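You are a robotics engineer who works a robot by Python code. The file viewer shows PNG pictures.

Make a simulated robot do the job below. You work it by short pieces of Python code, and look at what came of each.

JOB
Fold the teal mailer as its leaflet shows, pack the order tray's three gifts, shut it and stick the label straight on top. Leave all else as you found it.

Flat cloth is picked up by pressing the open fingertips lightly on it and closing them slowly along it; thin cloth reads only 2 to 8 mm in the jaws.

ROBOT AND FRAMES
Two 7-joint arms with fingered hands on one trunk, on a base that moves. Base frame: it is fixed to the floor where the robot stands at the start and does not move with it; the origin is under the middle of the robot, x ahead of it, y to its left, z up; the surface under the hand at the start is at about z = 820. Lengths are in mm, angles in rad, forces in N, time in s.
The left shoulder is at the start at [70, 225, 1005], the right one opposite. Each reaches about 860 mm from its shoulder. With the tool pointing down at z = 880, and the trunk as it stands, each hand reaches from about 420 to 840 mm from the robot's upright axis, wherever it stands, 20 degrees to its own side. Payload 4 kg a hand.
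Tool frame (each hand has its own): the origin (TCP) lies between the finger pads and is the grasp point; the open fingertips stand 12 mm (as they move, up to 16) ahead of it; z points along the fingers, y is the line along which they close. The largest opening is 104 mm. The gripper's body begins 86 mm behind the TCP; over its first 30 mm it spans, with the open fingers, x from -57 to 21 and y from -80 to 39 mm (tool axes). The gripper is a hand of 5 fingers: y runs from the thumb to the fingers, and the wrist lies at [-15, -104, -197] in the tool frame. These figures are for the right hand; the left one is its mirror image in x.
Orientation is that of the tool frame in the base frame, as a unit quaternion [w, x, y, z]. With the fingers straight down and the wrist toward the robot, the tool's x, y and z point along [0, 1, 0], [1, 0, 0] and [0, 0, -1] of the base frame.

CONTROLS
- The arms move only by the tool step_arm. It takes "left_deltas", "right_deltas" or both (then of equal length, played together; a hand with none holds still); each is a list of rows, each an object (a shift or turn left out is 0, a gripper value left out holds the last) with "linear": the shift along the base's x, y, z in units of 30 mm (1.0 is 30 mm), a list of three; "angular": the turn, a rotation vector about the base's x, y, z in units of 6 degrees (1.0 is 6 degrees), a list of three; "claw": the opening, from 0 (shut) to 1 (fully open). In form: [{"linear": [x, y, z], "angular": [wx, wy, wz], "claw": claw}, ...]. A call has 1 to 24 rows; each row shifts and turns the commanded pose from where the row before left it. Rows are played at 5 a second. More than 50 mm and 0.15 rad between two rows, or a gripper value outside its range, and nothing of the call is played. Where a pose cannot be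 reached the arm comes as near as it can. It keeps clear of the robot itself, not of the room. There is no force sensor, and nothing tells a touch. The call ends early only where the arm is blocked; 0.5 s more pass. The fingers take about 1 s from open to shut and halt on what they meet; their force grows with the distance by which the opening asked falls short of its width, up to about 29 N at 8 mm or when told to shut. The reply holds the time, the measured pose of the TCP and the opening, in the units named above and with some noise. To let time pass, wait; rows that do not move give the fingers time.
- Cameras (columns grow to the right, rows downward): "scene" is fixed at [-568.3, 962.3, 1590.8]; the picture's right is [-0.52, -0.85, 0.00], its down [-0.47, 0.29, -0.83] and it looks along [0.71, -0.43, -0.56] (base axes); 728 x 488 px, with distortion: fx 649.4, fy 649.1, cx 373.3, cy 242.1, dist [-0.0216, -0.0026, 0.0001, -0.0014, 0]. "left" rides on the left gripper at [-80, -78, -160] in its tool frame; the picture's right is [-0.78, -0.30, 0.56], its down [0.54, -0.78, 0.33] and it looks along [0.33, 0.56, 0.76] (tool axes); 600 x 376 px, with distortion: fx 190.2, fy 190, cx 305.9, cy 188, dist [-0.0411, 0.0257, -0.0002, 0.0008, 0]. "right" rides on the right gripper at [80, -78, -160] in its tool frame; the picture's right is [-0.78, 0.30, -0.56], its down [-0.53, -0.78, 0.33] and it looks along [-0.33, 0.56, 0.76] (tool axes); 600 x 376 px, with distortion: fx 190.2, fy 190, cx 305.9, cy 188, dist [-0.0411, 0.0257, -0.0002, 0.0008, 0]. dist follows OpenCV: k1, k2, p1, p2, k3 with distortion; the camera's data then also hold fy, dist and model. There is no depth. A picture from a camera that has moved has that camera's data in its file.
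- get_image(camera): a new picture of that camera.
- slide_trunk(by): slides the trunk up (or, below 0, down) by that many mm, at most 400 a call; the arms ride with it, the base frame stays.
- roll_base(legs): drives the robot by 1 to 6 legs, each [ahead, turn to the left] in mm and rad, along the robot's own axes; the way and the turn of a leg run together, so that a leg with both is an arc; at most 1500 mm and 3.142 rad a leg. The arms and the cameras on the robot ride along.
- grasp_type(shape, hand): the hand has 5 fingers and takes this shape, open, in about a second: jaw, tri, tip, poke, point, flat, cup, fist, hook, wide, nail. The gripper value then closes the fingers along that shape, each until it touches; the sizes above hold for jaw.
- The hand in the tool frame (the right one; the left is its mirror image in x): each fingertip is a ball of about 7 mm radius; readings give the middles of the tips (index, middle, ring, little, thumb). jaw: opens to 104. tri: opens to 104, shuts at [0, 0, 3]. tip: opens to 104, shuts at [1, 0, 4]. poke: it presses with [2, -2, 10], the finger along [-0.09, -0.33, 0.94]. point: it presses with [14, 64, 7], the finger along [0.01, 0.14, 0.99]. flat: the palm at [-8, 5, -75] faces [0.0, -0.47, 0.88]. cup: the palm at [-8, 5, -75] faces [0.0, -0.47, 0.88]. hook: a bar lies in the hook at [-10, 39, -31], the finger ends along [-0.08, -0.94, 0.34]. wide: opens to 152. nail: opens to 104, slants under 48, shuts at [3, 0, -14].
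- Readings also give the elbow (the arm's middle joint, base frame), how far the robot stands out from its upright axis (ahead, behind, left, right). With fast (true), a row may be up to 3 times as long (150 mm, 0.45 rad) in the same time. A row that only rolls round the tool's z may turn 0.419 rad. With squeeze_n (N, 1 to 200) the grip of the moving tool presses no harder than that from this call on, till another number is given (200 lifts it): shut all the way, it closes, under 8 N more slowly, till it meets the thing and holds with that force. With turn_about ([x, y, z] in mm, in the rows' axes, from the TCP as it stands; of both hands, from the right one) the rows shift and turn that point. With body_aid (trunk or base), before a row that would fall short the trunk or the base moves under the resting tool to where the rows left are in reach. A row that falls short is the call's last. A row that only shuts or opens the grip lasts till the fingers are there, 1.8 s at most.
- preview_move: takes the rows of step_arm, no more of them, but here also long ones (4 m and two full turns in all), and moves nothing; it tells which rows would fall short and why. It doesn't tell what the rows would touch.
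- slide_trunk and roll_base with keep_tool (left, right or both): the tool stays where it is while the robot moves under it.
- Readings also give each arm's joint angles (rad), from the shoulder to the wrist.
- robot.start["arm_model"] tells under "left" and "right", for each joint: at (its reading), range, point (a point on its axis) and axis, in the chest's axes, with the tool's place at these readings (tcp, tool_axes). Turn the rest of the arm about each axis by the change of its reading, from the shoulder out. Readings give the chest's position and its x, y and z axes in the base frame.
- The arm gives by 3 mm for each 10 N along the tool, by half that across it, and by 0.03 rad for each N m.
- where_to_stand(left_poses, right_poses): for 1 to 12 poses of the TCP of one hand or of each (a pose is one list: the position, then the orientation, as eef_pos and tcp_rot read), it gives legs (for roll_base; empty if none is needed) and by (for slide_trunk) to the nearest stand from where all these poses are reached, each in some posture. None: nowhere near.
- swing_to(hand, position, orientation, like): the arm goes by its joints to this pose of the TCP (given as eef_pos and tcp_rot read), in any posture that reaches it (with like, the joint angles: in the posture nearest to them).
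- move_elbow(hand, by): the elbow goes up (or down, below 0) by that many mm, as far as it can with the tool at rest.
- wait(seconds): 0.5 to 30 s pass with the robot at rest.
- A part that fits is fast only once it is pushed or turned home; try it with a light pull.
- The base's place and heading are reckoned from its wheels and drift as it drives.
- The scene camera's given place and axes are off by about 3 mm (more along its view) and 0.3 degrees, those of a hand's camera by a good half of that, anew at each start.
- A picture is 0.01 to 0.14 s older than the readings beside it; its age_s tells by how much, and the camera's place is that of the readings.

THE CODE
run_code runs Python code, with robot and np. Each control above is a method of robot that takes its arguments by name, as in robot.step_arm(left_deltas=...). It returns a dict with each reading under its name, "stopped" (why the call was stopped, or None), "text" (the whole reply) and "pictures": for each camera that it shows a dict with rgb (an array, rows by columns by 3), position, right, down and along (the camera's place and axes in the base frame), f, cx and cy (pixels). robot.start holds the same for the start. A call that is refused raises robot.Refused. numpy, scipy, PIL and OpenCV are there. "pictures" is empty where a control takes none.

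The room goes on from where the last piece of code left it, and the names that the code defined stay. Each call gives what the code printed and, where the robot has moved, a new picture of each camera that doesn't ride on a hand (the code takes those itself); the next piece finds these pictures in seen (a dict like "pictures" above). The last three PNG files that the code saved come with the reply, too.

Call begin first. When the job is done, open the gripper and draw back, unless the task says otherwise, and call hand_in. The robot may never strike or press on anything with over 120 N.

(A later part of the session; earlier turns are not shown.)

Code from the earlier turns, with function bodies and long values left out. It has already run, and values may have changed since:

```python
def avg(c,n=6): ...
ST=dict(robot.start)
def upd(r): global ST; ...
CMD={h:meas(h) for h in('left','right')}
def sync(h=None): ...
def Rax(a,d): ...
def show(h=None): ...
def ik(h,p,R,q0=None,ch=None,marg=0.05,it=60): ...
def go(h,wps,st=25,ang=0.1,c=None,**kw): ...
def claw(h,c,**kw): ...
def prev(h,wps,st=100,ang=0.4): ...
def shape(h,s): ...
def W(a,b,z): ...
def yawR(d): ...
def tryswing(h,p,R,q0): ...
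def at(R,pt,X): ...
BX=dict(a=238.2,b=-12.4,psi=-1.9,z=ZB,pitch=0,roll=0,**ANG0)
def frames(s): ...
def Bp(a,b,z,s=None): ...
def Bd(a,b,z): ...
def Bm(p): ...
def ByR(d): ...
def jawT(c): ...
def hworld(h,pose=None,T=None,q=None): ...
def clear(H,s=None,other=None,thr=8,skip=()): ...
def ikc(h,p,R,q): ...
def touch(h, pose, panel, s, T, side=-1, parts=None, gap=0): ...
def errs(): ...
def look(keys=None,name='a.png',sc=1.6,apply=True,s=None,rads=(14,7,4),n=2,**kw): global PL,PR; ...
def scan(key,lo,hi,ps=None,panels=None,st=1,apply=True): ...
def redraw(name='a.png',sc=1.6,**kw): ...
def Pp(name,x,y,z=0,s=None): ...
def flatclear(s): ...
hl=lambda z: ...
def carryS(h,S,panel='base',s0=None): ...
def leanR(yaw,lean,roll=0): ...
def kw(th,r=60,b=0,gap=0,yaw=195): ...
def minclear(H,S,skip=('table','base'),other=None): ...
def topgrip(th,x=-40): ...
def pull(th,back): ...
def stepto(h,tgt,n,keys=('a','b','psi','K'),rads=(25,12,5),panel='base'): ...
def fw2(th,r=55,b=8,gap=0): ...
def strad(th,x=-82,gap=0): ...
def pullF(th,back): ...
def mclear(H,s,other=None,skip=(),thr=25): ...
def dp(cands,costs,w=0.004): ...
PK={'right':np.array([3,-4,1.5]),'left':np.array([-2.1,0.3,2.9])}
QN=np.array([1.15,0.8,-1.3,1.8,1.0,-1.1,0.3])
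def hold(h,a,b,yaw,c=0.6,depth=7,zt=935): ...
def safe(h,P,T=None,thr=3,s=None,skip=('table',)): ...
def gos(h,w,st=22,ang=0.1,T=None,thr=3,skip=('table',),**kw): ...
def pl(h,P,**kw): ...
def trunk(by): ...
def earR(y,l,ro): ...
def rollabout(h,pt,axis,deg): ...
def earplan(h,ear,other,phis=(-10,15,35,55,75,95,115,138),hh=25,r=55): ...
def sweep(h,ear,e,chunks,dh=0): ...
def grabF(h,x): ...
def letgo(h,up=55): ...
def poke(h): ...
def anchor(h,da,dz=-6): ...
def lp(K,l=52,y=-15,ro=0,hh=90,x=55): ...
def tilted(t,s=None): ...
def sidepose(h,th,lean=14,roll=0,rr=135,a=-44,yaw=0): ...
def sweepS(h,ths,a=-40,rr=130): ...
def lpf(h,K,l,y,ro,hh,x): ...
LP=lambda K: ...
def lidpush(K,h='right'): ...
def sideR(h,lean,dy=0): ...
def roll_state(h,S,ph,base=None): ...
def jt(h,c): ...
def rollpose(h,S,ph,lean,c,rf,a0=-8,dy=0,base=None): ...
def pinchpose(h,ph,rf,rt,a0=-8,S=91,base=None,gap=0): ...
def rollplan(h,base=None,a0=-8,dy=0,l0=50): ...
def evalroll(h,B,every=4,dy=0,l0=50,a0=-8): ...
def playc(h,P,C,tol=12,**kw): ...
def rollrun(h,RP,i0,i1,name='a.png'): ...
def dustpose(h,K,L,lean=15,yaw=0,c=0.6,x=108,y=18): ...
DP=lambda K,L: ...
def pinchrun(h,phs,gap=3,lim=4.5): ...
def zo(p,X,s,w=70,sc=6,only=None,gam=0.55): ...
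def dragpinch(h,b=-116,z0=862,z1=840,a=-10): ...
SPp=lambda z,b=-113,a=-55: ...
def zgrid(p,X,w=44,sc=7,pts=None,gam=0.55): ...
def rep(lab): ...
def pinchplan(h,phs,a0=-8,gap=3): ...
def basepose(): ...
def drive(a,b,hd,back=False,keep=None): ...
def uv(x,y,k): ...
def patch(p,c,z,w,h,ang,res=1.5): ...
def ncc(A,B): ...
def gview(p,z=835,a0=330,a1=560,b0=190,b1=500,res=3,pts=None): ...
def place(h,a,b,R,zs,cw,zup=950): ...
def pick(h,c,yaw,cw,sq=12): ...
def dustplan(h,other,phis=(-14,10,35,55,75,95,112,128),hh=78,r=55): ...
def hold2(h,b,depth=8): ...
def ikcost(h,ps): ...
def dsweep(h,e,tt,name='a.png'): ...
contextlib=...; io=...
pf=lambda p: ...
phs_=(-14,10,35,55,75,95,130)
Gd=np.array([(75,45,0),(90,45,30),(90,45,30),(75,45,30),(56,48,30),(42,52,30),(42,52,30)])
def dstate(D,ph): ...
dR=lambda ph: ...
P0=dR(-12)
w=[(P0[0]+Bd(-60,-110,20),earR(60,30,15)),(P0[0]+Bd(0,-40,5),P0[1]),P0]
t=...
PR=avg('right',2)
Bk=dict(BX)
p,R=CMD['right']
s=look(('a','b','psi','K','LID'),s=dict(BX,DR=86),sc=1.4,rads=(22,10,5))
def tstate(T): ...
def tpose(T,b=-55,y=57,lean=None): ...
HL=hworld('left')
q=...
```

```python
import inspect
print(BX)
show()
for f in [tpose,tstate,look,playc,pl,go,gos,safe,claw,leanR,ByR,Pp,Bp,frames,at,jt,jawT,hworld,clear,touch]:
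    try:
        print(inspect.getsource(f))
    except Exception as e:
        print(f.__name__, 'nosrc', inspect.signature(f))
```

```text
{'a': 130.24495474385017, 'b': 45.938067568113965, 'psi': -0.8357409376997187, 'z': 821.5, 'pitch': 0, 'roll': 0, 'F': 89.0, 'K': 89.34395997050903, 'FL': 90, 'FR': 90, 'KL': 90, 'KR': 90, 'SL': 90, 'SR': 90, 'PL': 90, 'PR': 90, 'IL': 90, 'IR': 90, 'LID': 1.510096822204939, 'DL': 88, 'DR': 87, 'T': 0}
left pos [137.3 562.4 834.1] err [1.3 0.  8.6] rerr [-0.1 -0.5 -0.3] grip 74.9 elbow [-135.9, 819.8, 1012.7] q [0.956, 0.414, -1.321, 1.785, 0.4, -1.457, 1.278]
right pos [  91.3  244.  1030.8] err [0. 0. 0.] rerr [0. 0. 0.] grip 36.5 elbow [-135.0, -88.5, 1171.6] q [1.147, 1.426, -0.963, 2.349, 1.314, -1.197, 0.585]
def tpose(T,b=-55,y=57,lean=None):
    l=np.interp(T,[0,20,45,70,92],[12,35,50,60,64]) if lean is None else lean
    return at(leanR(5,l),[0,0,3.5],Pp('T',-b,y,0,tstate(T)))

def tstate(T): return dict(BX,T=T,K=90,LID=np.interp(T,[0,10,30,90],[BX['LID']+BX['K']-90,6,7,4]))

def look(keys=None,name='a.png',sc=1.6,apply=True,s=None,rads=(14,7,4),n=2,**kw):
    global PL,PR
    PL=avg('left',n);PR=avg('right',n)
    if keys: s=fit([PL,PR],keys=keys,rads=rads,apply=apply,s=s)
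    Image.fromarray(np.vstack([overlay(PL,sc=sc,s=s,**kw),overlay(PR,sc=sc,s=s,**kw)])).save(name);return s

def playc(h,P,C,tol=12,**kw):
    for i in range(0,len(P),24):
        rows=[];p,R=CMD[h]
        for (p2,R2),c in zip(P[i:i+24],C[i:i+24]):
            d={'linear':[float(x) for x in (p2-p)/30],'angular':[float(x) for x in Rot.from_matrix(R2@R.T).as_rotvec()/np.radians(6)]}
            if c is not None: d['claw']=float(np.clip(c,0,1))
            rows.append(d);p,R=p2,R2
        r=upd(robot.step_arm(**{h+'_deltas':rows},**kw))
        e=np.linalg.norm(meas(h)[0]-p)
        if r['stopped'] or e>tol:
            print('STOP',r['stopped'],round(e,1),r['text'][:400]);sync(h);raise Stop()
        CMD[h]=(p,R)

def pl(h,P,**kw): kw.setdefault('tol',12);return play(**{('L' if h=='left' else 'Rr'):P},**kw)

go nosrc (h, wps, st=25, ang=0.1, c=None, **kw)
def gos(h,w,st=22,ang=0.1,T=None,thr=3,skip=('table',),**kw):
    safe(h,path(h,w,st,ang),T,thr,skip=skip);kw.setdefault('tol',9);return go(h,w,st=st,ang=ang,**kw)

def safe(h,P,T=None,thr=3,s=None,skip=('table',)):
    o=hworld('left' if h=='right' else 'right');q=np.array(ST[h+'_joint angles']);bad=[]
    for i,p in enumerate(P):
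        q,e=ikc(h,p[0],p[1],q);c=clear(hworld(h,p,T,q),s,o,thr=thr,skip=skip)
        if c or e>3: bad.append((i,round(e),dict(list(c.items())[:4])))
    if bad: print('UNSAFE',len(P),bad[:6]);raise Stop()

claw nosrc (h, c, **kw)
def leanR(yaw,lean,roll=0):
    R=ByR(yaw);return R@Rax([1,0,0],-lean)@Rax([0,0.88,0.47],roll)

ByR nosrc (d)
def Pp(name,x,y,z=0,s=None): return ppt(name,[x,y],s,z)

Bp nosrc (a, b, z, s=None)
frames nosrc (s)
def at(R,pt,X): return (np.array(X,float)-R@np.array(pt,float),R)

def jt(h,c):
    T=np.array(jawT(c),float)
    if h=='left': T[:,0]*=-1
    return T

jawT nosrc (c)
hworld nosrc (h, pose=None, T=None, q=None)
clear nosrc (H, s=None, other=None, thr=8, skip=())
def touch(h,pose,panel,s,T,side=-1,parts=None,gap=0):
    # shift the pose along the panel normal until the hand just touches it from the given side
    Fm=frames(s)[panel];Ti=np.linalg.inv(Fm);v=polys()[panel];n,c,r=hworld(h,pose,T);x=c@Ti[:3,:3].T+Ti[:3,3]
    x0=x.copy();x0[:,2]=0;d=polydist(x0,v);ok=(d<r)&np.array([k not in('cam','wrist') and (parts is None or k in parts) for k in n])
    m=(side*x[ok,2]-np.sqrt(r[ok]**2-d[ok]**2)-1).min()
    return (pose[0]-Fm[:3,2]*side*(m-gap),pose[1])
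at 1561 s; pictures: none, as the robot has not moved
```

```python
s=look(['K','LID','T'],'a.png',apply=False)
print({k:round(s[k],1) for k in ['K','LID','T']})
for T in [0,10,20,45,70,85,90]:
    p,R=tpose(T,b=-60)
    print(T,np.round(Bm(p),1),np.round(R[:,2],2), clear(hworld('right',(p,R),jawT(0.05)),tstate(T),hworld('left'),thr=25,skip=('table',)))
print(Bm(CMD['right'][0]))
```

```text
fit {'K': (91.5, 0.9), 'LID': (-2.5, 1.7), 'T': (0.0, 50.0)} n [65, 275] med 0.87
{'K': 91.5, 'LID': -2.5, 'T': 0.0}
0 [  72.2  -60.1 1108.9] [ 0.2   0.06 -0.98] {'It-T': 0, 'Tt-T': 1, 'Mt-T': 2, 'Rt-T': 4, 'Lt-T': 9, 'Im-T': 10, 'Mm-T': 12, 'Rm-T': 14, 'Tm-T': 15, 'Lm-T': 21, 'Ip-T': 24}
10 [  43.3  -60.1 1105.7] [ 0.38  0.12 -0.92] {'It-T': 1, 'Tt-T': 2, 'Mt-T': 2, 'Rt-T': 4, 'Lt-T': 8, 'Im-T': 11, 'Mm-T': 13, 'Tm-T': 15, 'Rm-T': 15, 'Lm-T': 21}
20 [  31.7  -60.2 1101.4] [ 0.55  0.17 -0.82] {'It-T': 1, 'Tt-T': 2, 'Mt-T': 2, 'Rt-T': 4, 'Lt-T': 8, 'Im-T': 11, 'Mm-T': 13, 'Tm-T': 15, 'Rm-T': 15, 'Lm-T': 20}
45 [  12.7  -60.2 1085.5] [ 0.73  0.22 -0.64] {'It-T': 1, 'Tt-T': 2, 'Mt-T': 2, 'Rt-T': 4, 'Lt-T': 8, 'Im-T': 12, 'Tm-T': 13, 'Mm-T': 14, 'Rm-T': 16, 'Lm-T': 20}
70 [   4.9  -60.3 1064.4] [ 0.83  0.25 -0.5 ] {'It-T': 1, 'Tt-T': 1, 'Mt-T': 1, 'Rt-T': 3, 'Lt-T': 9, 'Tm-T': 10, 'Im-T': 14, 'Mm-T': 15, 'Rm-T': 17, 'Lm-T': 21}
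85 [   4.9  -60.3 1050.4] [ 0.85  0.26 -0.46] {'It-T': 0, 'Tt-T': 0, 'Mt-T': 0, 'Rt-T': 3, 'Tm-T': 8, 'Lt-T': 9, 'Mm-T': 14, 'Im-T': 14, 'Tp/cam': 16, 'Rm-T': 17, 'Lm-T': 22, 'cam/wrist': 23, 'Tm/cam': 26, 'palm/cam': 28}
90 [   5.6  -60.3 1045.7] [ 0.86  0.26 -0.44] {'Mt-T': -1, 'It-T': 0, 'Tt-T': 0, 'Rt-T': 2, 'Tm-T': 8, 'Lt-T': 10, 'Tp/cam': 11, 'Mm-T': 14, 'Im-T': 14, 'Rm-T': 16, 'cam/wrist': 20, 'Lm-T': 22, 'palm/cam': 22, 'Tm/cam': 23, 'wrist/cam': 27}
[-115.9 -277.5 1030.8]
at 1561 s; pictures: a.png
```

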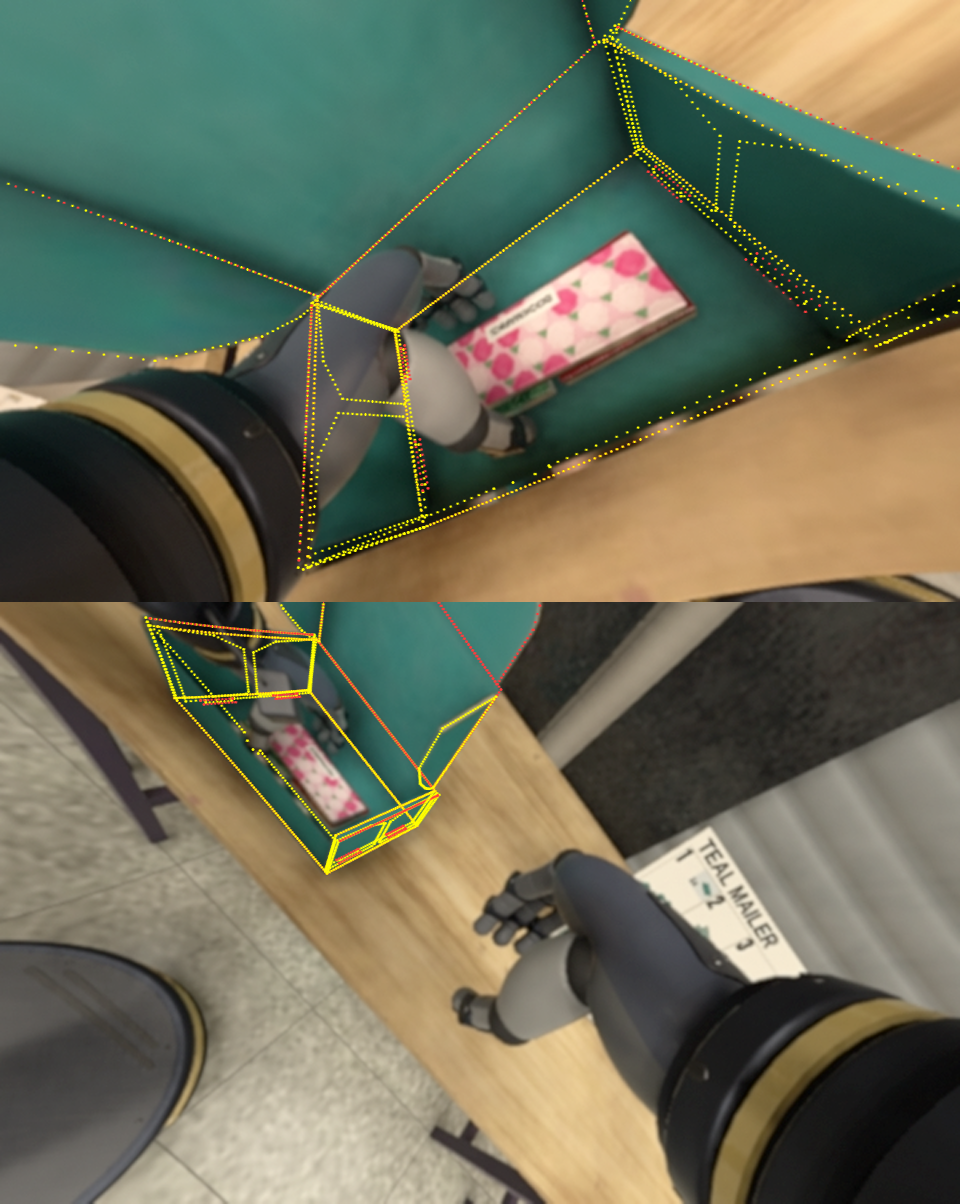

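```python
p,R=tpose(0,b=-62)
pre=(p-R[:,2]*45,R)
w=[(Bp(-60,-250,1150),R),(pre[0]+np.array([0,0,10]),R),pre]
print(prev('right',w)['text'][:400])
gos('right',w,T=jawT(0.35))
s=look(['K','LID','T'],'a.png',apply=False)
print({k:round(s[k],1) for k in ['K','LID','T']}); show()
```

```text
every row is in reach
right fingertips at the last pose, as now bent (base frame): [[244.0, 504.0, 1153.0], [250.0, 488.0, 1154.0], [254.0, 473.0, 1157.0], [258.0, 457.0, 1169.0], [198.0, 484.0, 1144.0]]
every row is in reach
right fingertips at the last pose, as now bent (base frame): [[244.0, 504.0, 1153.0], [250.0, 488.0, 1154.0], [254.0, 473.0, 1157.0], [258.0, 457.0, 1169.0], [198.0, 484.0, 1144.0]]
fit {'K': (89.2, 0.9), 'LID': (1.1, 1.7), 'T': (-1.1, 1.5)} n [60, 145] med 0.47
{'K': 89.2, 'LID': 1.1, 'T': -1.1}
left pos [137.4 562.5 834. ] err [1.4 0.1 8.5] rerr [-0.  -0.6 -0.3] grip 74.9 elbow [-137.5, 821.9, 1016.7] q [0.949, 0.414, -1.33, 1.775, 0.391, -1.445, 1.281]
right pos [ 220.9  491.3 1152.8] err [-0.8  0.3 -0.1] rerr [0.3 0.2 0.2] grip 36.5 elbow [59.2, 154.9, 1197.2] q [1.545, 0.442, -1.124, 1.751, 0.843, -1.613, 1.03]
at 1565 s; pictures: scene, a.png
```

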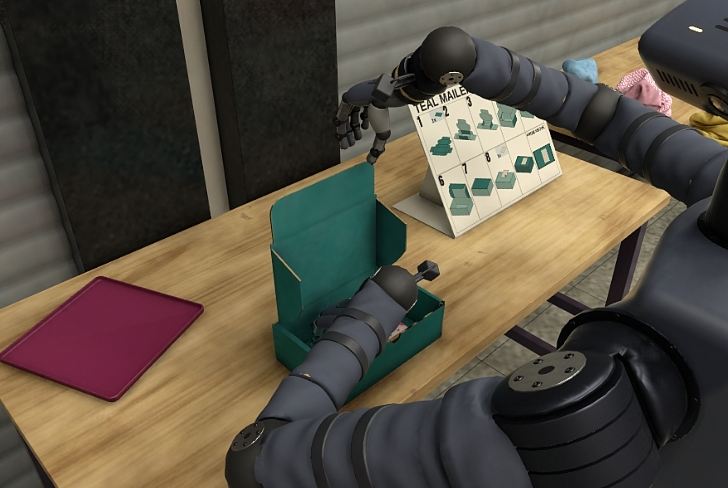

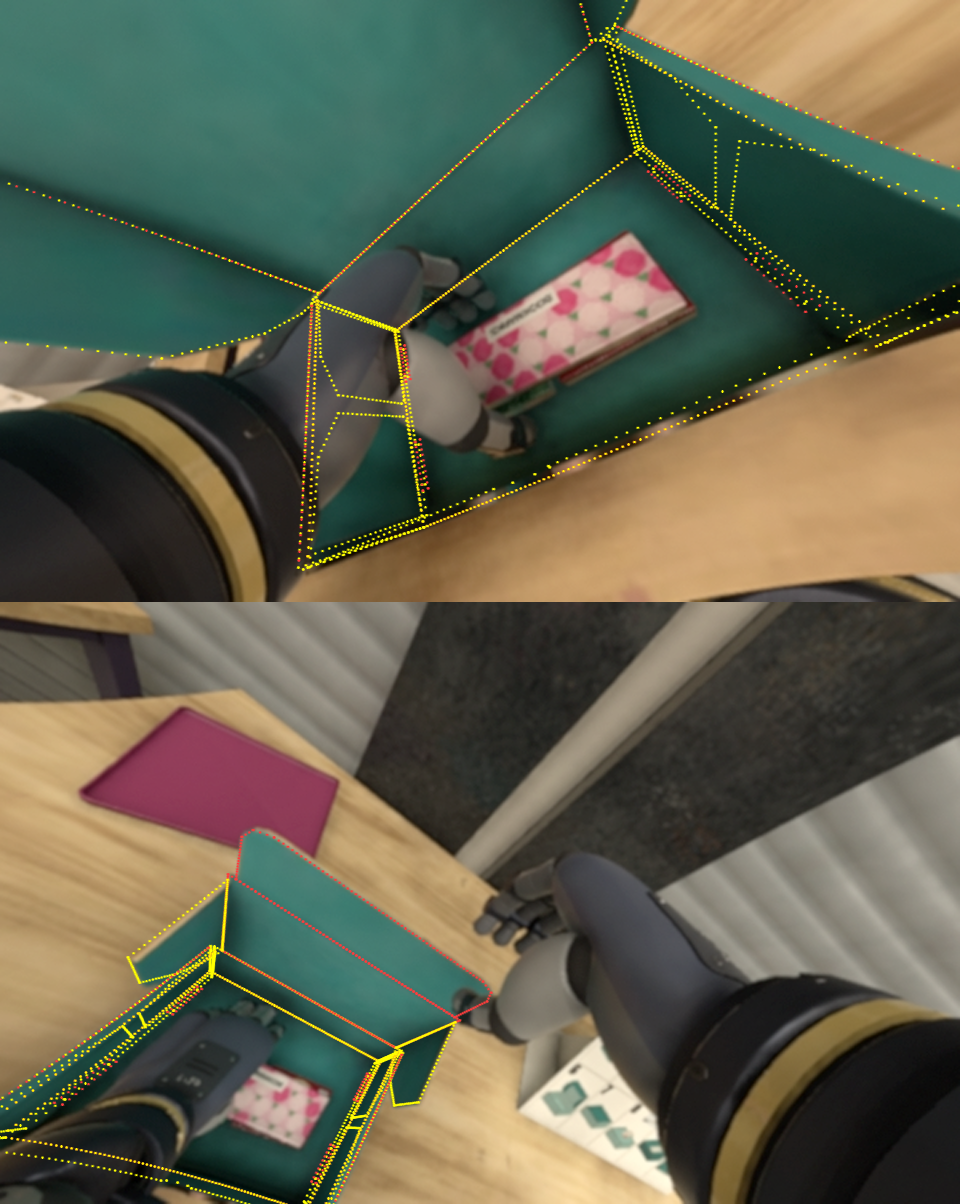

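```python
BX.update(K=89.5,LID=0.7,T=0)
p,R=tpose(0,b=-62)
go('right',[(p,R)],st=12,tol=6)
claw('right',0.0,squeeze_n=20)
show()
if ST['right_gripper_opening'] if 'right_gripper_opening' in ST else False: pass
s=look(['K','LID','T'],'a.png',apply=False)
```

```text
left pos [137.4 562.4 834. ] err [1.4 0.  8.5] rerr [-0.1 -0.5 -0.3] grip 74.9 elbow [-132.6, 825.0, 1012.0] q [0.96, 0.414, -1.323, 1.787, 0.401, -1.459, 1.279]
right pos [ 232.2  494.5 1109.4] err [-0.7  0.3  0.5] rerr [0.2 0.3 0.2] grip 0.0 elbow [58.2, 155.5, 1162.3] q [1.475, 0.45, -1.155, 1.747, 0.78, -1.552, 1.038]
fit {'K': (90.2, 0.6), 'LID': (1.1, 1.0), 'T': (0.7, 0.8)} n [60, 125] med 0.37
at 1569 s; pictures: scene, a.png
```

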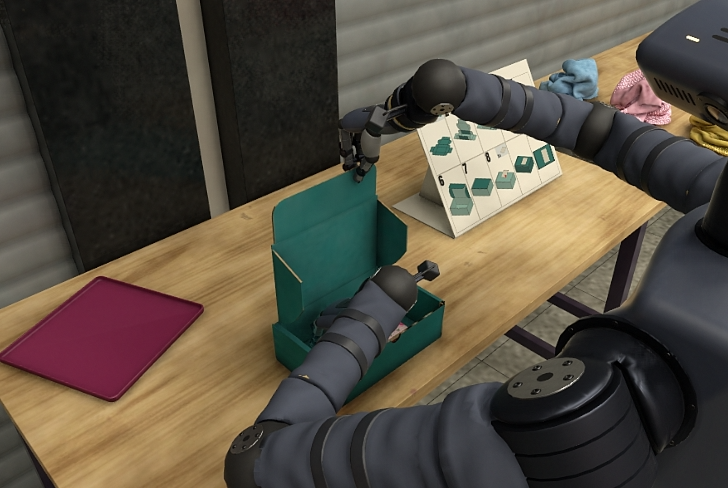

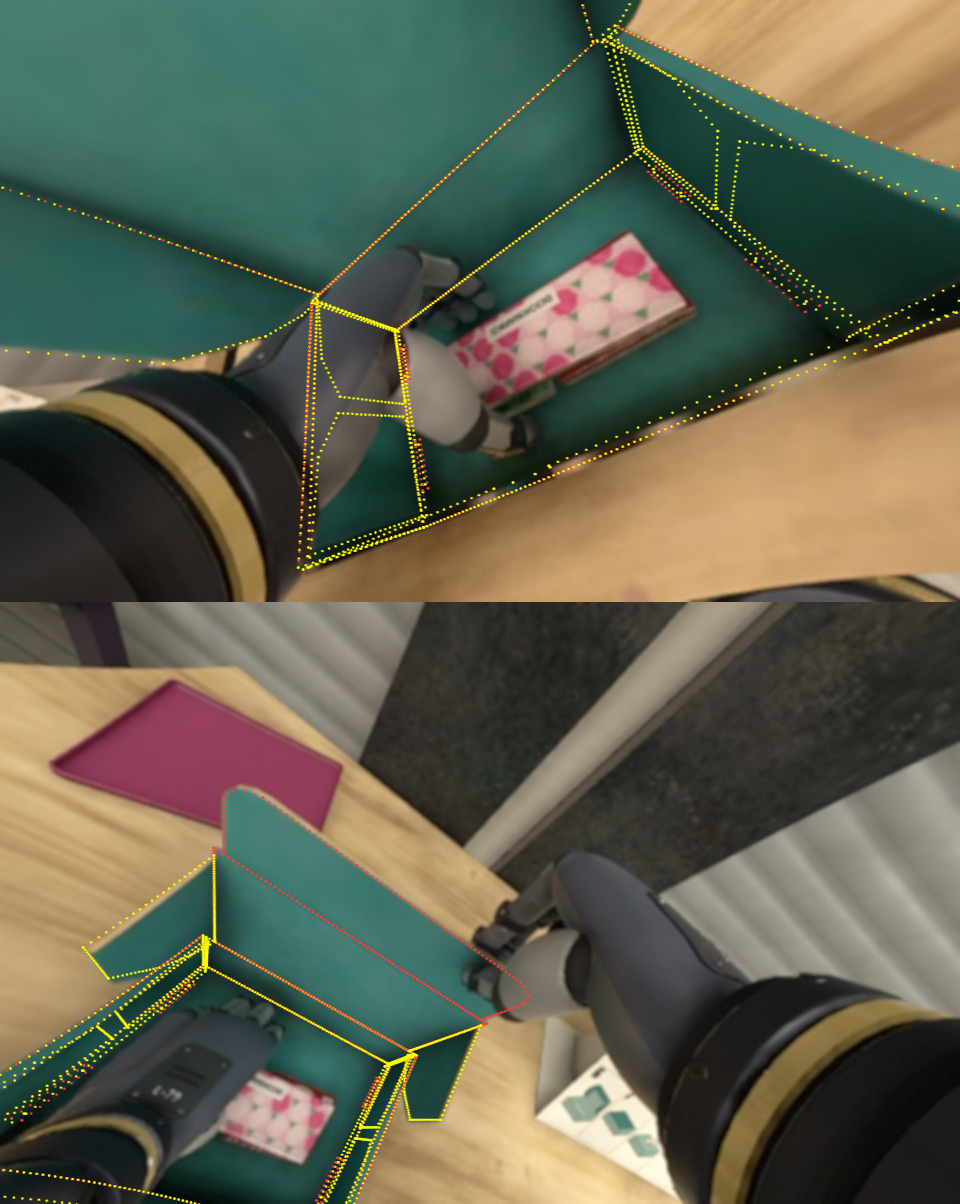

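```python
P=[tpose(T,b=-62) for T in [2,4,6,8,10,13,16,19,22,26,30]]
pl('right',P,tol=8)
s=look(['K','LID','T'],'a.png',apply=False,s=tstate(30)); show()
```

```text
fit {'K': (86.3, 0.8), 'LID': (19.9, 1.4), 'T': (5.3, 1.4)} n [43, 105] med 1.47
left pos [137.3 562.7 834.2] err [1.3 0.3 8.7] rerr [-0.1 -0.5 -0.3] grip 74.8 elbow [-134.3, 817.6, 1010.8] q [0.962, 0.414, -1.321, 1.789, 0.405, -1.463, 1.278]
right pos [ 177.6  483.7 1100.1] err [-3.2  0.6  4.5] rerr [ 0.2 -0.4  0.3] grip 0.0 elbow [38.2, 106.9, 1118.8] q [1.319, 0.59, -1.333, 2.229, 0.105, -1.553, 1.361]
at 1571 s; pictures: scene, a.png
```

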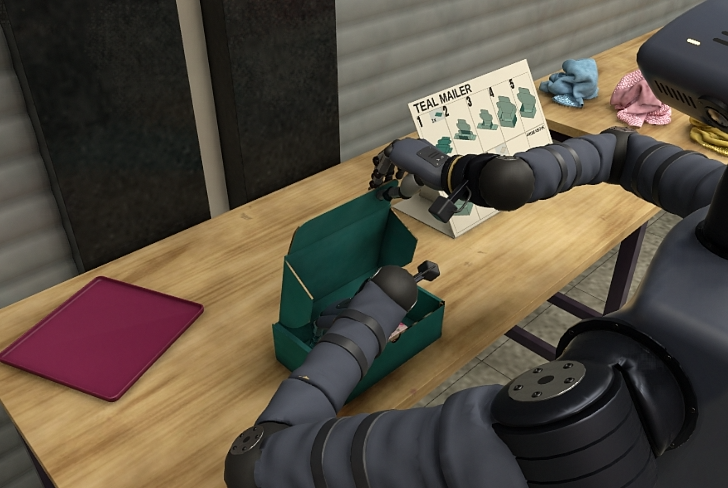

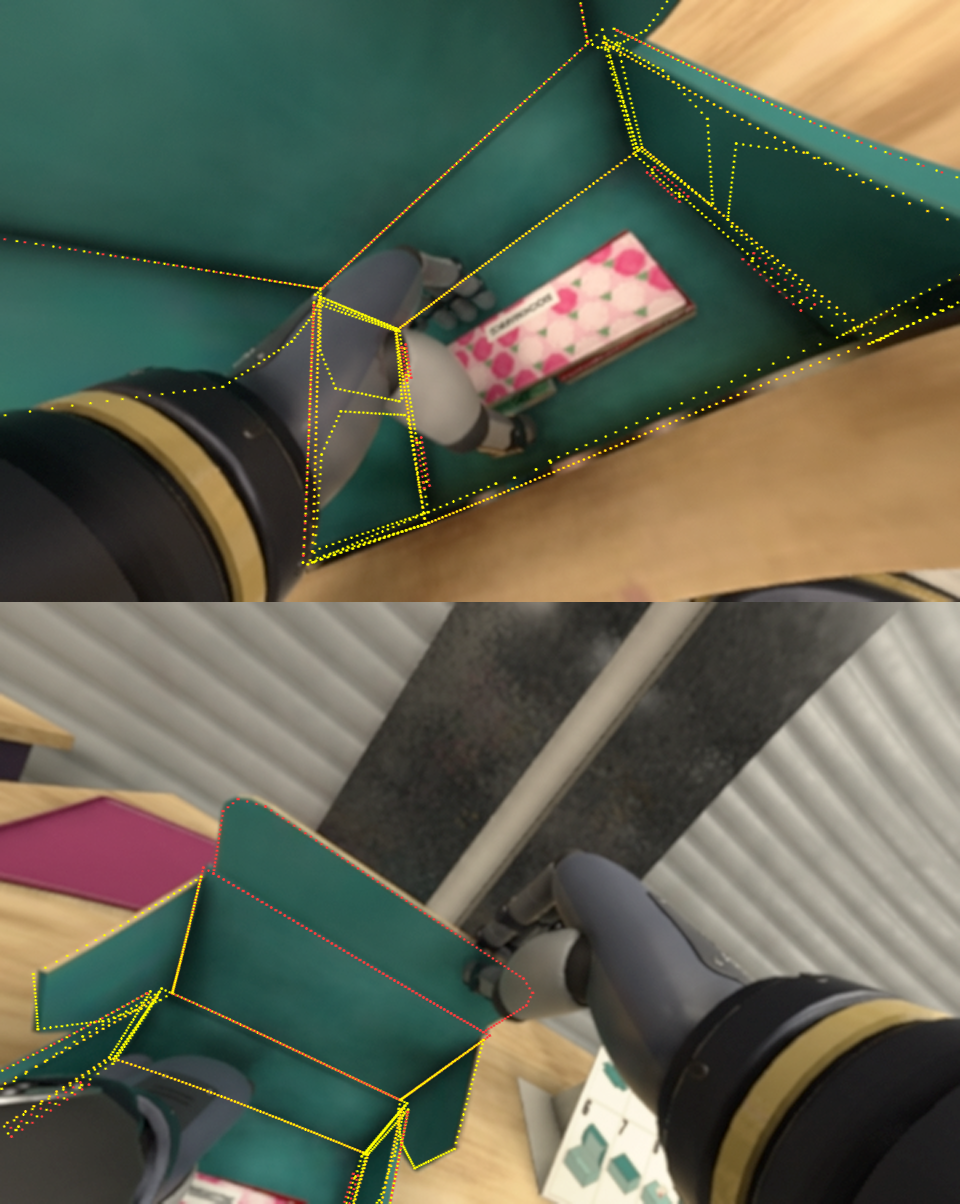

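```python
def tp2(T,LID,lean,b=-62,y=57,K=89):
    return at(leanR(5,lean),[0,0,3.5],Pp('T',-b,y,0,dict(BX,T=T,K=K,LID=LID)))
w=[tp2(22,6,50),tp2(24,4,62)]
print(prev('right',w)['text'][:200])
for x in w: print(clear(hworld('right',x,jawT(0.05)),tstate(30),hworld('left'),thr=25,skip=('table','T')))
go('right',w,st=6,ang=0.05,tol=9)
s=look(['K','LID','T'],'a.png',apply=False,s=dict(BX,T=20,LID=5)); show()
```

```text
every row is in reach
right fingertips at the last pose, as now bent (base frame): [[203.0, 494.0, 1102.0], [207.0, 479.0, 1102.0], [210.0, 461.0, 1102.0], [203.0, 443.0, 1106.0], [198.0, 487.0, 1092.0]]
every row is in reach
right fingertips at the last pose, as now bent (base frame): [[203.0, 494.0, 1102.0], [207.0, 479.0, 1102.0], [210.0, 461.0, 1102.0], [203.0, 443.0, 1106.0], [198.0, 487.0, 1092.
{}
{'cam/wrist': 30}
fit {'K': (89.2, 0.8), 'LID': (2.7, 1.3), 'T': (33.6, 0.8)} n [59, 53] med 1.76
left pos [137.6 562.7 834.2] err [1.6 0.3 8.7] rerr [-0.1 -0.5 -0.4] grip 74.8 elbow [-131.3, 819.1, 1013.9] q [0.958, 0.414, -1.323, 1.785, 0.401, -1.459, 1.279]
right pos [ 197.3  486.9 1098.8] err [-2.5 -0.1 -1.9] rerr [-0.1  0.7  0.4] grip 0.0 elbow [25.5, 95.5, 1084.6] q [1.199, 0.614, -1.471, 2.176, -0.447, -1.429, 1.518]
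at 1573 s; pictures: scene, a.png
```

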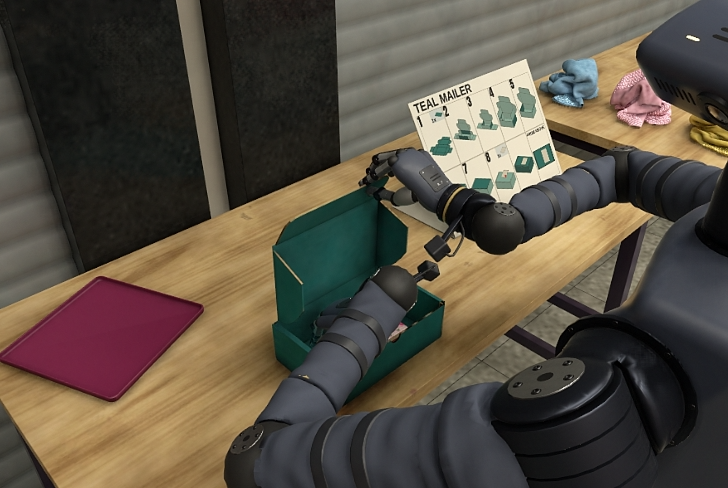

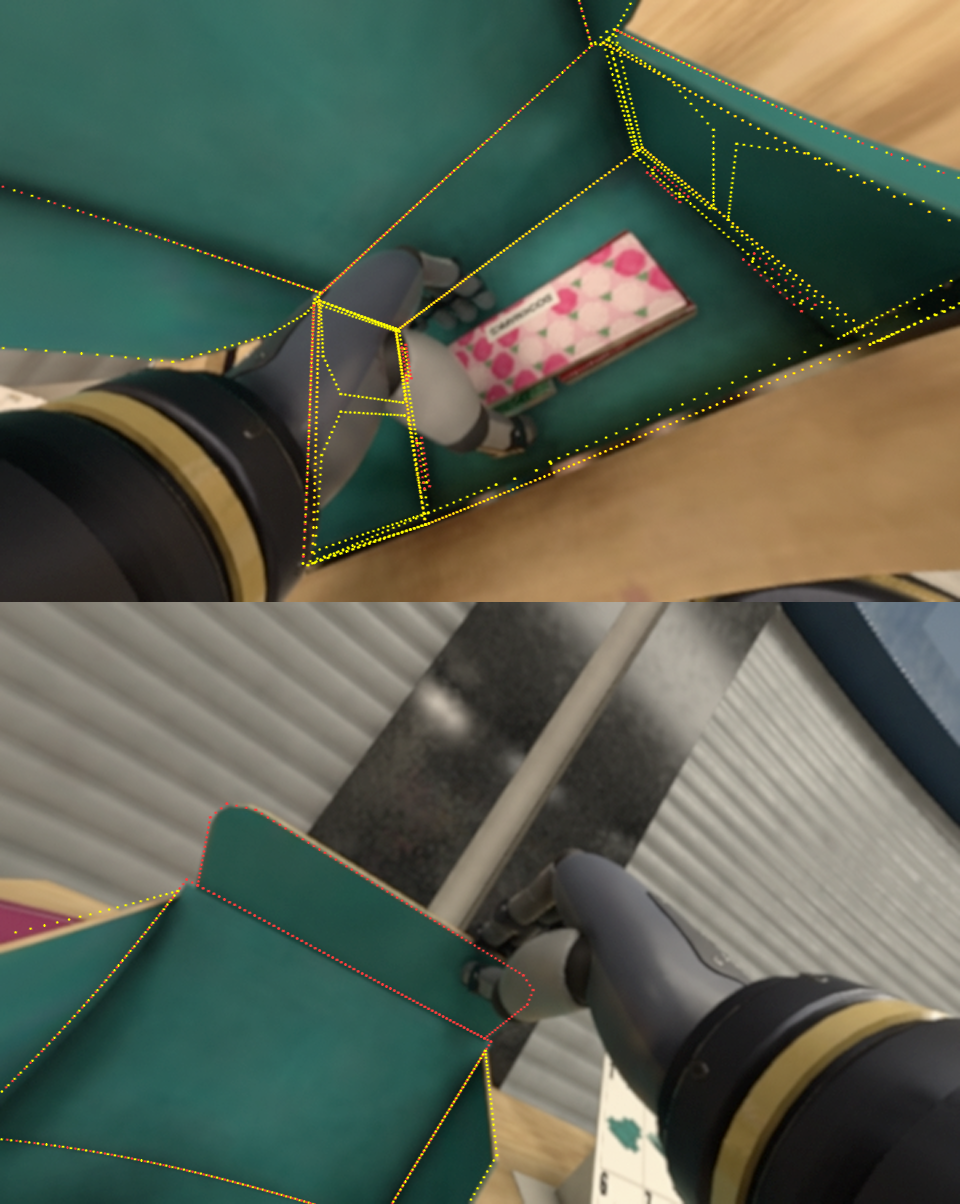

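```python
P=[tp2(T,4,l) for T,l in [(28,62),(32,62),(36,63),(40,63),(44,64),(48,64),(52,65),(56,65),(60,66),(64,66)]]
print(prev('right',P)['text'][:60])
for x in P[-1:]+[tp2(88,3,66),tp2(88,3,70)]: print(clear(hworld('right',x,jawT(0.05)),tstate(30),hworld('left'),thr=30,skip=('table','T')))
pl('right',P,tol=8)
s=look(['K','LID','T'],'a.png',apply=False,s=dict(BX,T=64,LID=4)); show()
```

```text
every row is in reach
right fingertips at the last pose, as now bent (base frame): [[178.0, 489.0, 1074.0], [182.0, 473.0, 1074.0], [183.0, 455.0, 1074.0], [176.0, 437.0, 1077.0], [172.0, 481.0, 1062.0]]
every row is in reach
right fingertips at the last pose, as 
{'cam/wrist': 19, 'wrist/cam': 34, 'palm/cam': 34}
{'cam/wrist': 14, 'Tp/cam': 15, 'palm/cam': 19, 'wrist/cam': 21, 'Tm/cam': 29}
{'palm/cam': 11, 'cam/wrist': 11, 'Tp/cam': 11, 'wrist/cam': 15, 'Tm/cam': 28}
fit {'K': (85.3, 0.7), 'LID': (12.8, 1.2), 'T': (55.1, 0.7)} n [54, 52] med 1.05
left pos [137.2 562.7 834.2] err [1.2 0.3 8.7] rerr [-0.1 -0.5 -0.3] grip 74.8 elbow [-131.3, 819.1, 1013.9] q [0.96, 0.414, -1.323, 1.785, 0.403, -1.459, 1.279]
right pos [ 170.8  481.2 1075.9] err [-2.8 -0.3  3.9] rerr [ 0.1 -0.6  0.3] grip 0.0 elbow [15.4, 94.9, 1060.7] q [1.114, 0.618, -1.562, 2.206, -0.688, -1.489, 1.576]
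at 1576 s; pictures: scene, a.png
```

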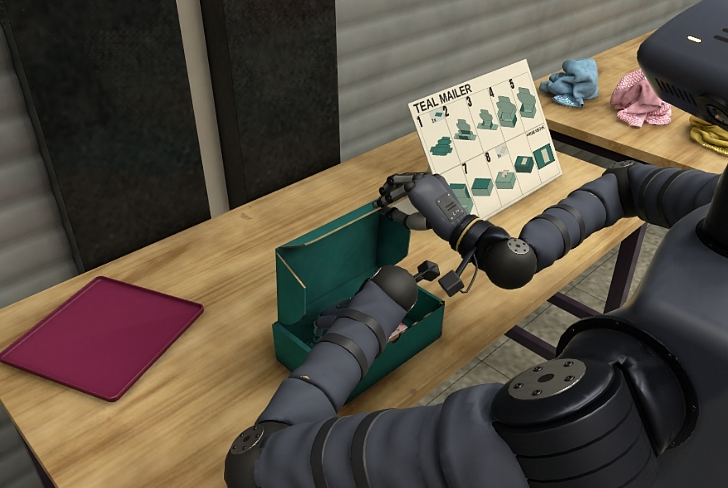

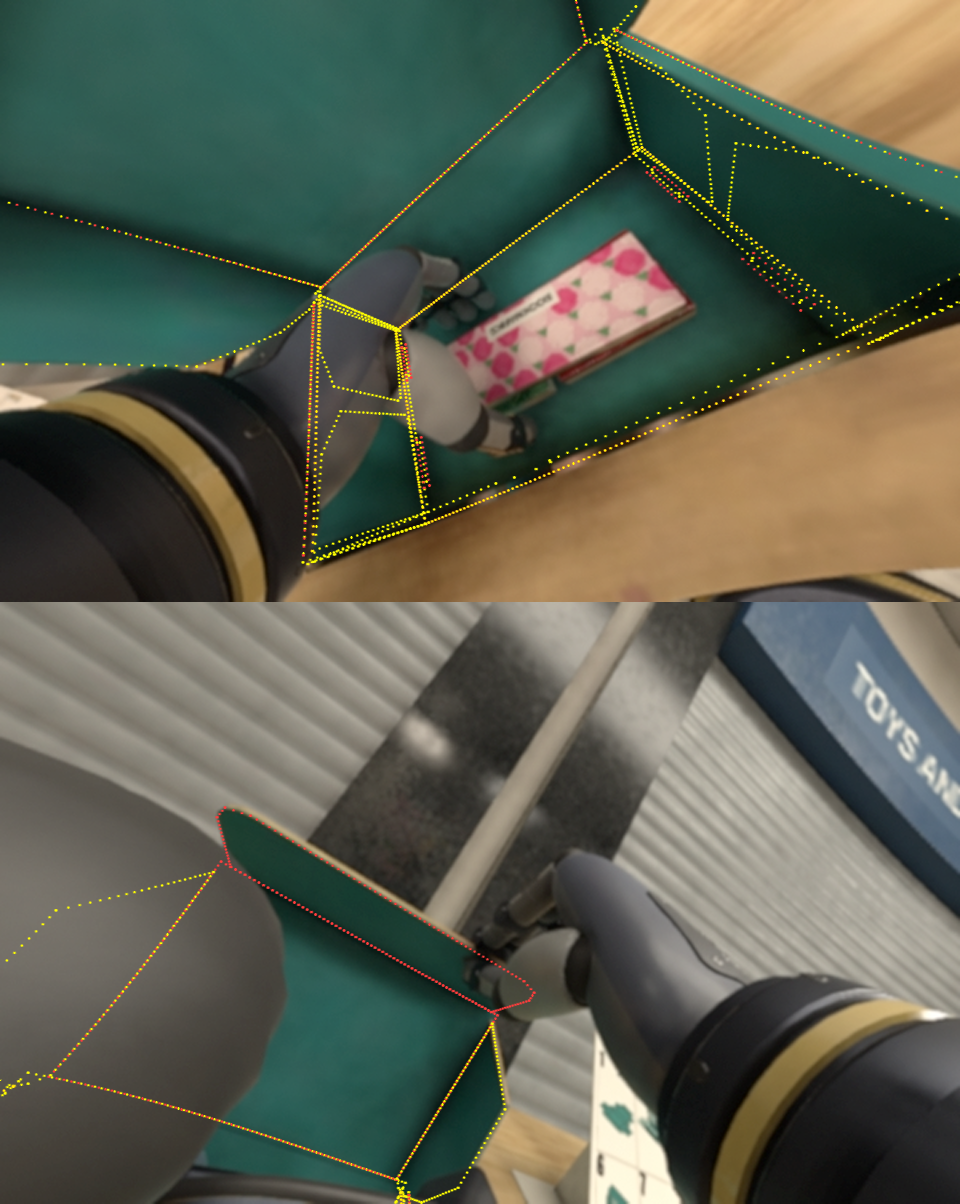

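```python
print(robot.start['arm_model']['right'].keys() if isinstance(robot.start['arm_model']['right'],dict) else '')
am=robot.start['arm_model']['right']
try: print([j['range'] for j in am['joints']])
except Exception as e: print(am)
def tp3(T,LID,lean,tw,b=-62,y=57,K=89):
    R=leanR(5,lean)@Rax([0,1,0],tw)
    return at(R,[0,0,3.5],Pp('T',-b,y,0,dict(BX,T=T,K=K,LID=LID)))
q0=np.array(ST['right_joint angles'])
for lean in [75,85,95]:
  for tw in [0,15,30]:
    x=tp3(88,2,lean,tw); q,e=ikc('right',x[0],x[1],q0)
    print(lean,tw,np.round(Bd(*[0,0,0]) if False else 0),round(e,1),np.round(q,2),clear(hworld('right',x,jawT(0.05),q),dict(BX,T=88,LID=2),hworld('left'),thr=30,skip=('table','T')))
```

```text
dict_keys(['at', 'range', 'point', 'axis', 'slides', 'tcp', 'tool_axes'])
{'at': [1.96664, 0.21886, -1.30184, 1.61199, -1.812, 1.78809, -1.80746], 'range': [[-1.15192, 2.96706], [-0.40143, 2.56563], [-2.56563, 2.56563], [0.03491, 2.51327], [-2.86234, 2.86234], [-2.00713, 2.00713], [-3.00197, 3.00197]], 'point': [[69.7, -155.2, 0.1], [69.7, -225.2, 0.0], [158.9, -246.7, 37.3], [368.7, -278.1, 130.9], [392.1, -187.5, 169.4], [403.3, 12.6, 234.8], [436.5, 12.6, 190.9]], 'axis': [[0.0, -1.0, -0.0002], [0.3859, 0.0002, -0.9225], [0.9005, -0.2172, 0.3767], [-0.4253, -0.2595, 0.8671], [0.0534, 0.9491, 0.3103], [-0.7758, 0.2351, -0.5856], [0.6024, -0.0002, -0.7982]], 'slides': [False, False, False, False, False, False, False], 'tcp': [507.9, 27.6, 37.7], 'tool_axes': [[0.0006, 1.0, 0.0002], [1.0, -0.0006, 0.0008], [0.0008, 0.0002, -1.0]]}
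75 0 0 0.0 [ 0.89  0.6  -1.48  2.08 -1.02 -1.38  1.64] {'palm/cam': 2, 'wrist/cam': 6, 'cam/wrist': 7, 'Tp/cam': 8, 'Tm/cam': 29}
75 15 0 0.0 [ 0.94  0.75 -1.51  2.09 -1.07 -1.12  1.95] {'Tp/cam': 14, 'palm/cam': 18, 'wrist/cam': 22, 'Lt-DR': 30, 'Tm/cam': 32}
75 30 0 0.0 [ 0.94  0.85 -1.48  2.02 -1.28 -0.86  2.36] {'Lt-DR': 23, 'Tp/cam': 26, 'Rt-DR': 30}
85 0 0 0.0 [ 0.84  0.58 -1.5   1.97 -1.27 -1.38  1.77] {'palm/cam': -15, 'Tp/cam': -5, 'wrist/cam': -4, 'cam/wrist': 10, 'Tm/cam': 28}
85 15 0 0.0 [ 0.9   0.72 -1.54  1.98 -1.34 -1.18  2.09] {'palm/cam': 5, 'Tp/cam': 7, 'wrist/cam': 15, 'Tm/cam': 32, 'cam/cam': 33}
85 30 0 0.0 [ 0.95  0.81 -1.55  1.91 -1.53 -0.99  2.49] {'Tp/cam': 23, 'Lt-DR': 25, 'Tp-DR': 28, 'Tm-DR': 29, 'palm/cam': 31}
95 0 0 0.0 [ 0.81  0.54 -1.5   1.83 -1.5  -1.42  1.91] {'palm/cam': -31, 'Tp/cam': -15, 'wrist/cam': -5, 'cam/wrist': 18, 'Tm/cam': 31}
95 15 0 0.0 [ 0.88  0.67 -1.56  1.84 -1.56 -1.27  2.21] {'palm/cam': -2, 'Tp/cam': 1, 'wrist/cam': 16, 'cam/cam': 33}
95 30 0 0.0 [ 0.96  0.75 -1.61  1.78 -1.72 -1.14  2.58] {'Tp/cam': 23, 'Tp-DR': 24, 'Tm-DR': 25, 'palm/cam': 26, 'Lt-DR': 27}
at 1576 s; pictures: none, as the robot has not moved
```

```python
seq=[(62,4,70,2),(61,4,74,6),(61,3,77,10),(62,3,80,14),(64,3,82,18),(66,3,84,22),(69,2,86,26),(72,2,88,30),(75,2,90,30)]
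P=[tp3(*x) for x in seq]
print(prev('right',P)['text'][:30])
q=np.array(ST['right_joint angles'])
for x,sq in zip(P,seq):
    q,e=ikc('right',x[0],x[1],q);print(sq,clear(hworld('right',x,jawT(0.05),q),dict(BX,T=sq[0],LID=2),hworld('left'),thr=22,skip=('table','T')))
pl('right',P,tol=8,squeeze_n=14)
s=look(['K','LID','T'],'a.png',apply=False,s=dict(BX,T=74,LID=3)); show()
```

```text
every row is in reach
right fingertips at the last pose, as now bent (base frame): [[174.0, 487.0, 1064.0], [187.0, 476.0, 1067.0], [196.0, 462.0, 1066.0], [200.0, 442.0, 1063.0], [177.0, 482.0, 1054.0]]
every row is in reach
right fi
(62, 4, 70, 2) {'cam/wrist': 18}
(61, 4, 74, 6) {'wrist/cam': 22, 'palm/cam': 23, 'cam/wrist': 23}
(61, 3, 77, 10) {'wrist/cam': 19, 'palm/cam': 20}
(62, 3, 80, 14) {'wrist/cam': 19, 'palm/cam': 20}
(64, 3, 82, 18) {'wrist/cam': 23, 'palm/cam': 23}
(66, 3, 84, 22) {'palm/cam': 27}
(69, 2, 86, 26) {}
(72, 2, 88, 30) {}
(75, 2, 90, 30) {}
fit {'K': (88.1, 0.7), 'LID': (4.6, 1.2), 'T': (74.3, 0.6)} n [60, 37] med 1.12
left pos [137.4 563.  834.2] err [1.4 0.6 8.7] rerr [-0.3 -0.6 -0.4] grip 74.8 elbow [-131.3, 819.1, 1013.9] q [0.96, 0.414, -1.323, 1.787, 0.401, -1.459, 1.279]
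right pos [ 174.6  482.  1063.3] err [-2.   1.7  1. ] rerr [-0.  -0.3  0.2] grip 0.0 elbow [-6.3, 42.6, 1070.8] q [1.098, 0.791, -1.726, 1.887, -1.548, -1.136, 2.517]
at 1578 s; pictures: scene, a.png
```

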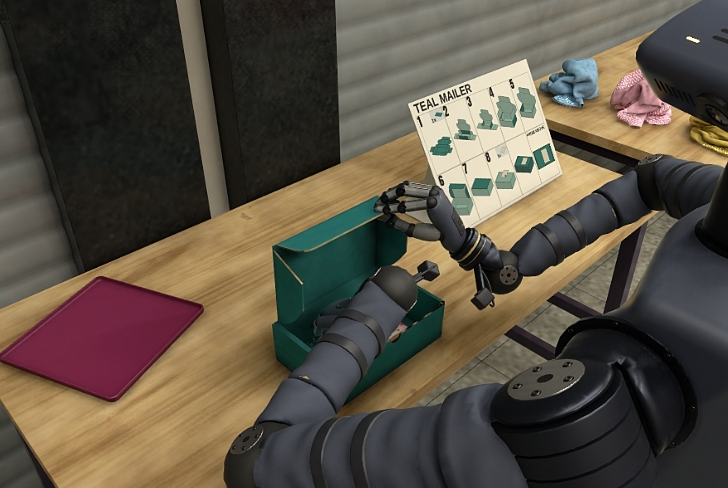

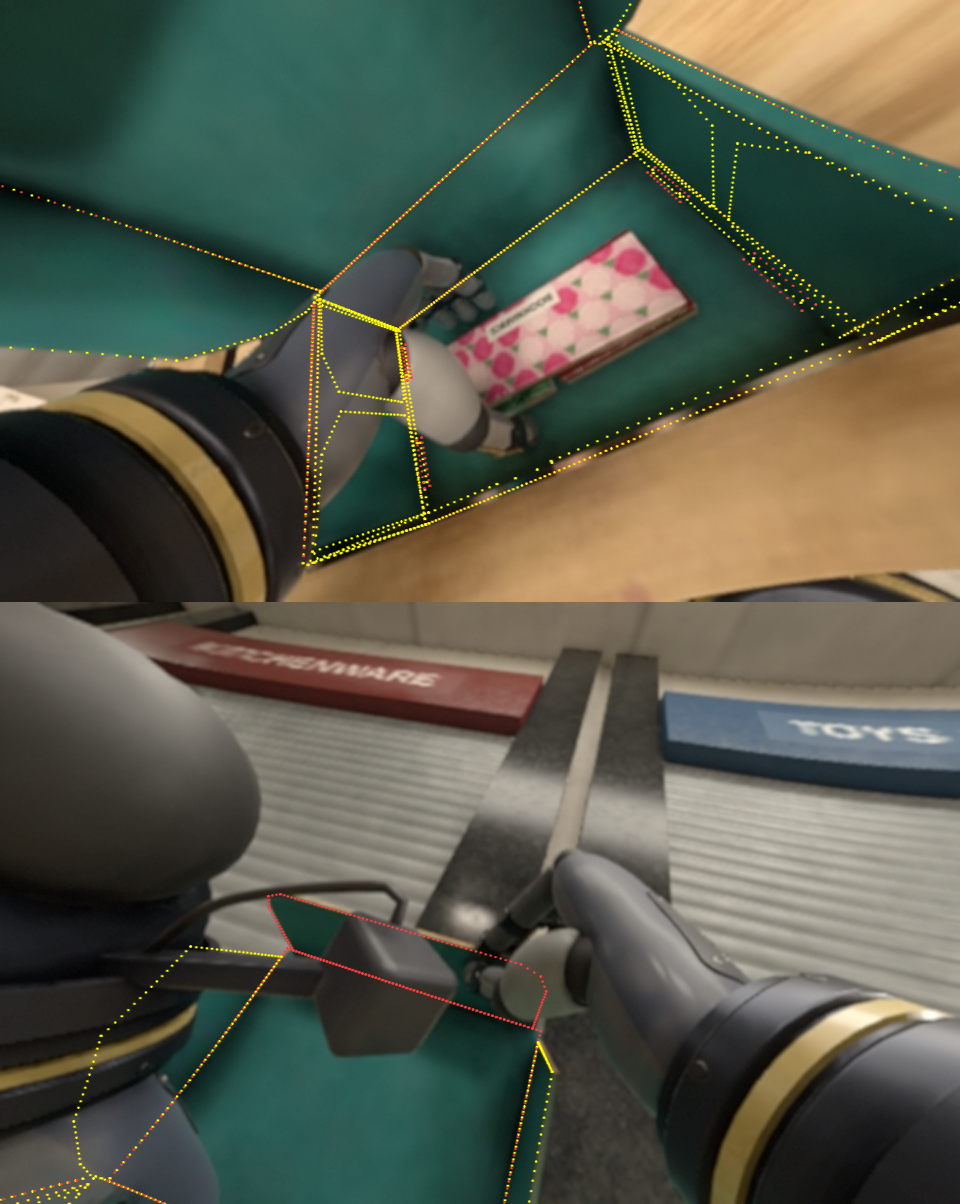

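```python
seq=[(78,2,92,30),(81,2,94,30),(84,2,96,30),(87,2,98,30),(90,2,100,30)]
P=[tp3(*x) for x in seq]
print(prev('right',P)['text'][:30])
q=np.array(ST['right_joint angles'])
for x,sq in zip(P,seq):
    q,e=ikc('right',x[0],x[1],q);print(sq,np.round(q,2),clear(hworld('right',x,jawT(0.05),q),dict(BX,T=sq[0],LID=2),hworld('left'),thr=22,skip=('table','T')))
pl('right',P,tol=8)
s=look(['K','LID','T'],'a.png',apply=False,s=dict(BX,T=88,LID=3)); show()
```

```text
every row is in reach
right fingertips at the last pose, as now bent (base frame): [[175.0, 484.0, 1050.0], [184.0, 475.0, 1052.0], [193.0, 461.0, 1052.0], [196.0, 442.0, 1051.0], [179.0, 482.0, 1039.0]]
every row is in reach
right fi
(78, 2, 92, 30) [ 1.01  0.79 -1.63  1.85 -1.64 -1.11  2.55] {'Tp/cam': 27}
(81, 2, 94, 30) [ 0.96  0.77 -1.58  1.82 -1.71 -1.1   2.57] {'Tp/cam': 25}
(84, 2, 96, 30) [ 0.93  0.76 -1.55  1.78 -1.76 -1.12  2.59] {'Tp/cam': 24}
(87, 2, 98, 30) [ 0.91  0.74 -1.55  1.75 -1.81 -1.15  2.61] {'Tp/cam': 23, 'palm/cam': 26}
(90, 2, 100, 30) [ 0.91  0.73 -1.55  1.71 -1.85 -1.18  2.62] {'Tp-DR': 22, 'Tp/cam': 23, 'palm/cam': 25}
fit {'K': (88.8, 0.6), 'LID': (3.4, 1.1), 'T': (90.9, 0.4)} n [58, 49] med 0.86
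left pos [137.5 562.7 834.2] err [1.5 0.3 8.7] rerr [-0.2 -0.6 -0.2] grip 74.8 elbow [-131.3, 819.1, 1013.9] q [0.96, 0.414, -1.323, 1.787, 0.401, -1.459, 1.279]
right pos [ 172.6  482.  1049.1] err [-2.4  2.   2.2] rerr [-0.  -0.3  0.4] grip 0.0 elbow [-3.9, 63.4, 1050.8] q [1.049, 0.714, -1.744, 1.714, -1.756, -1.286, 2.592]
at 1580 s; pictures: scene, a.png
```

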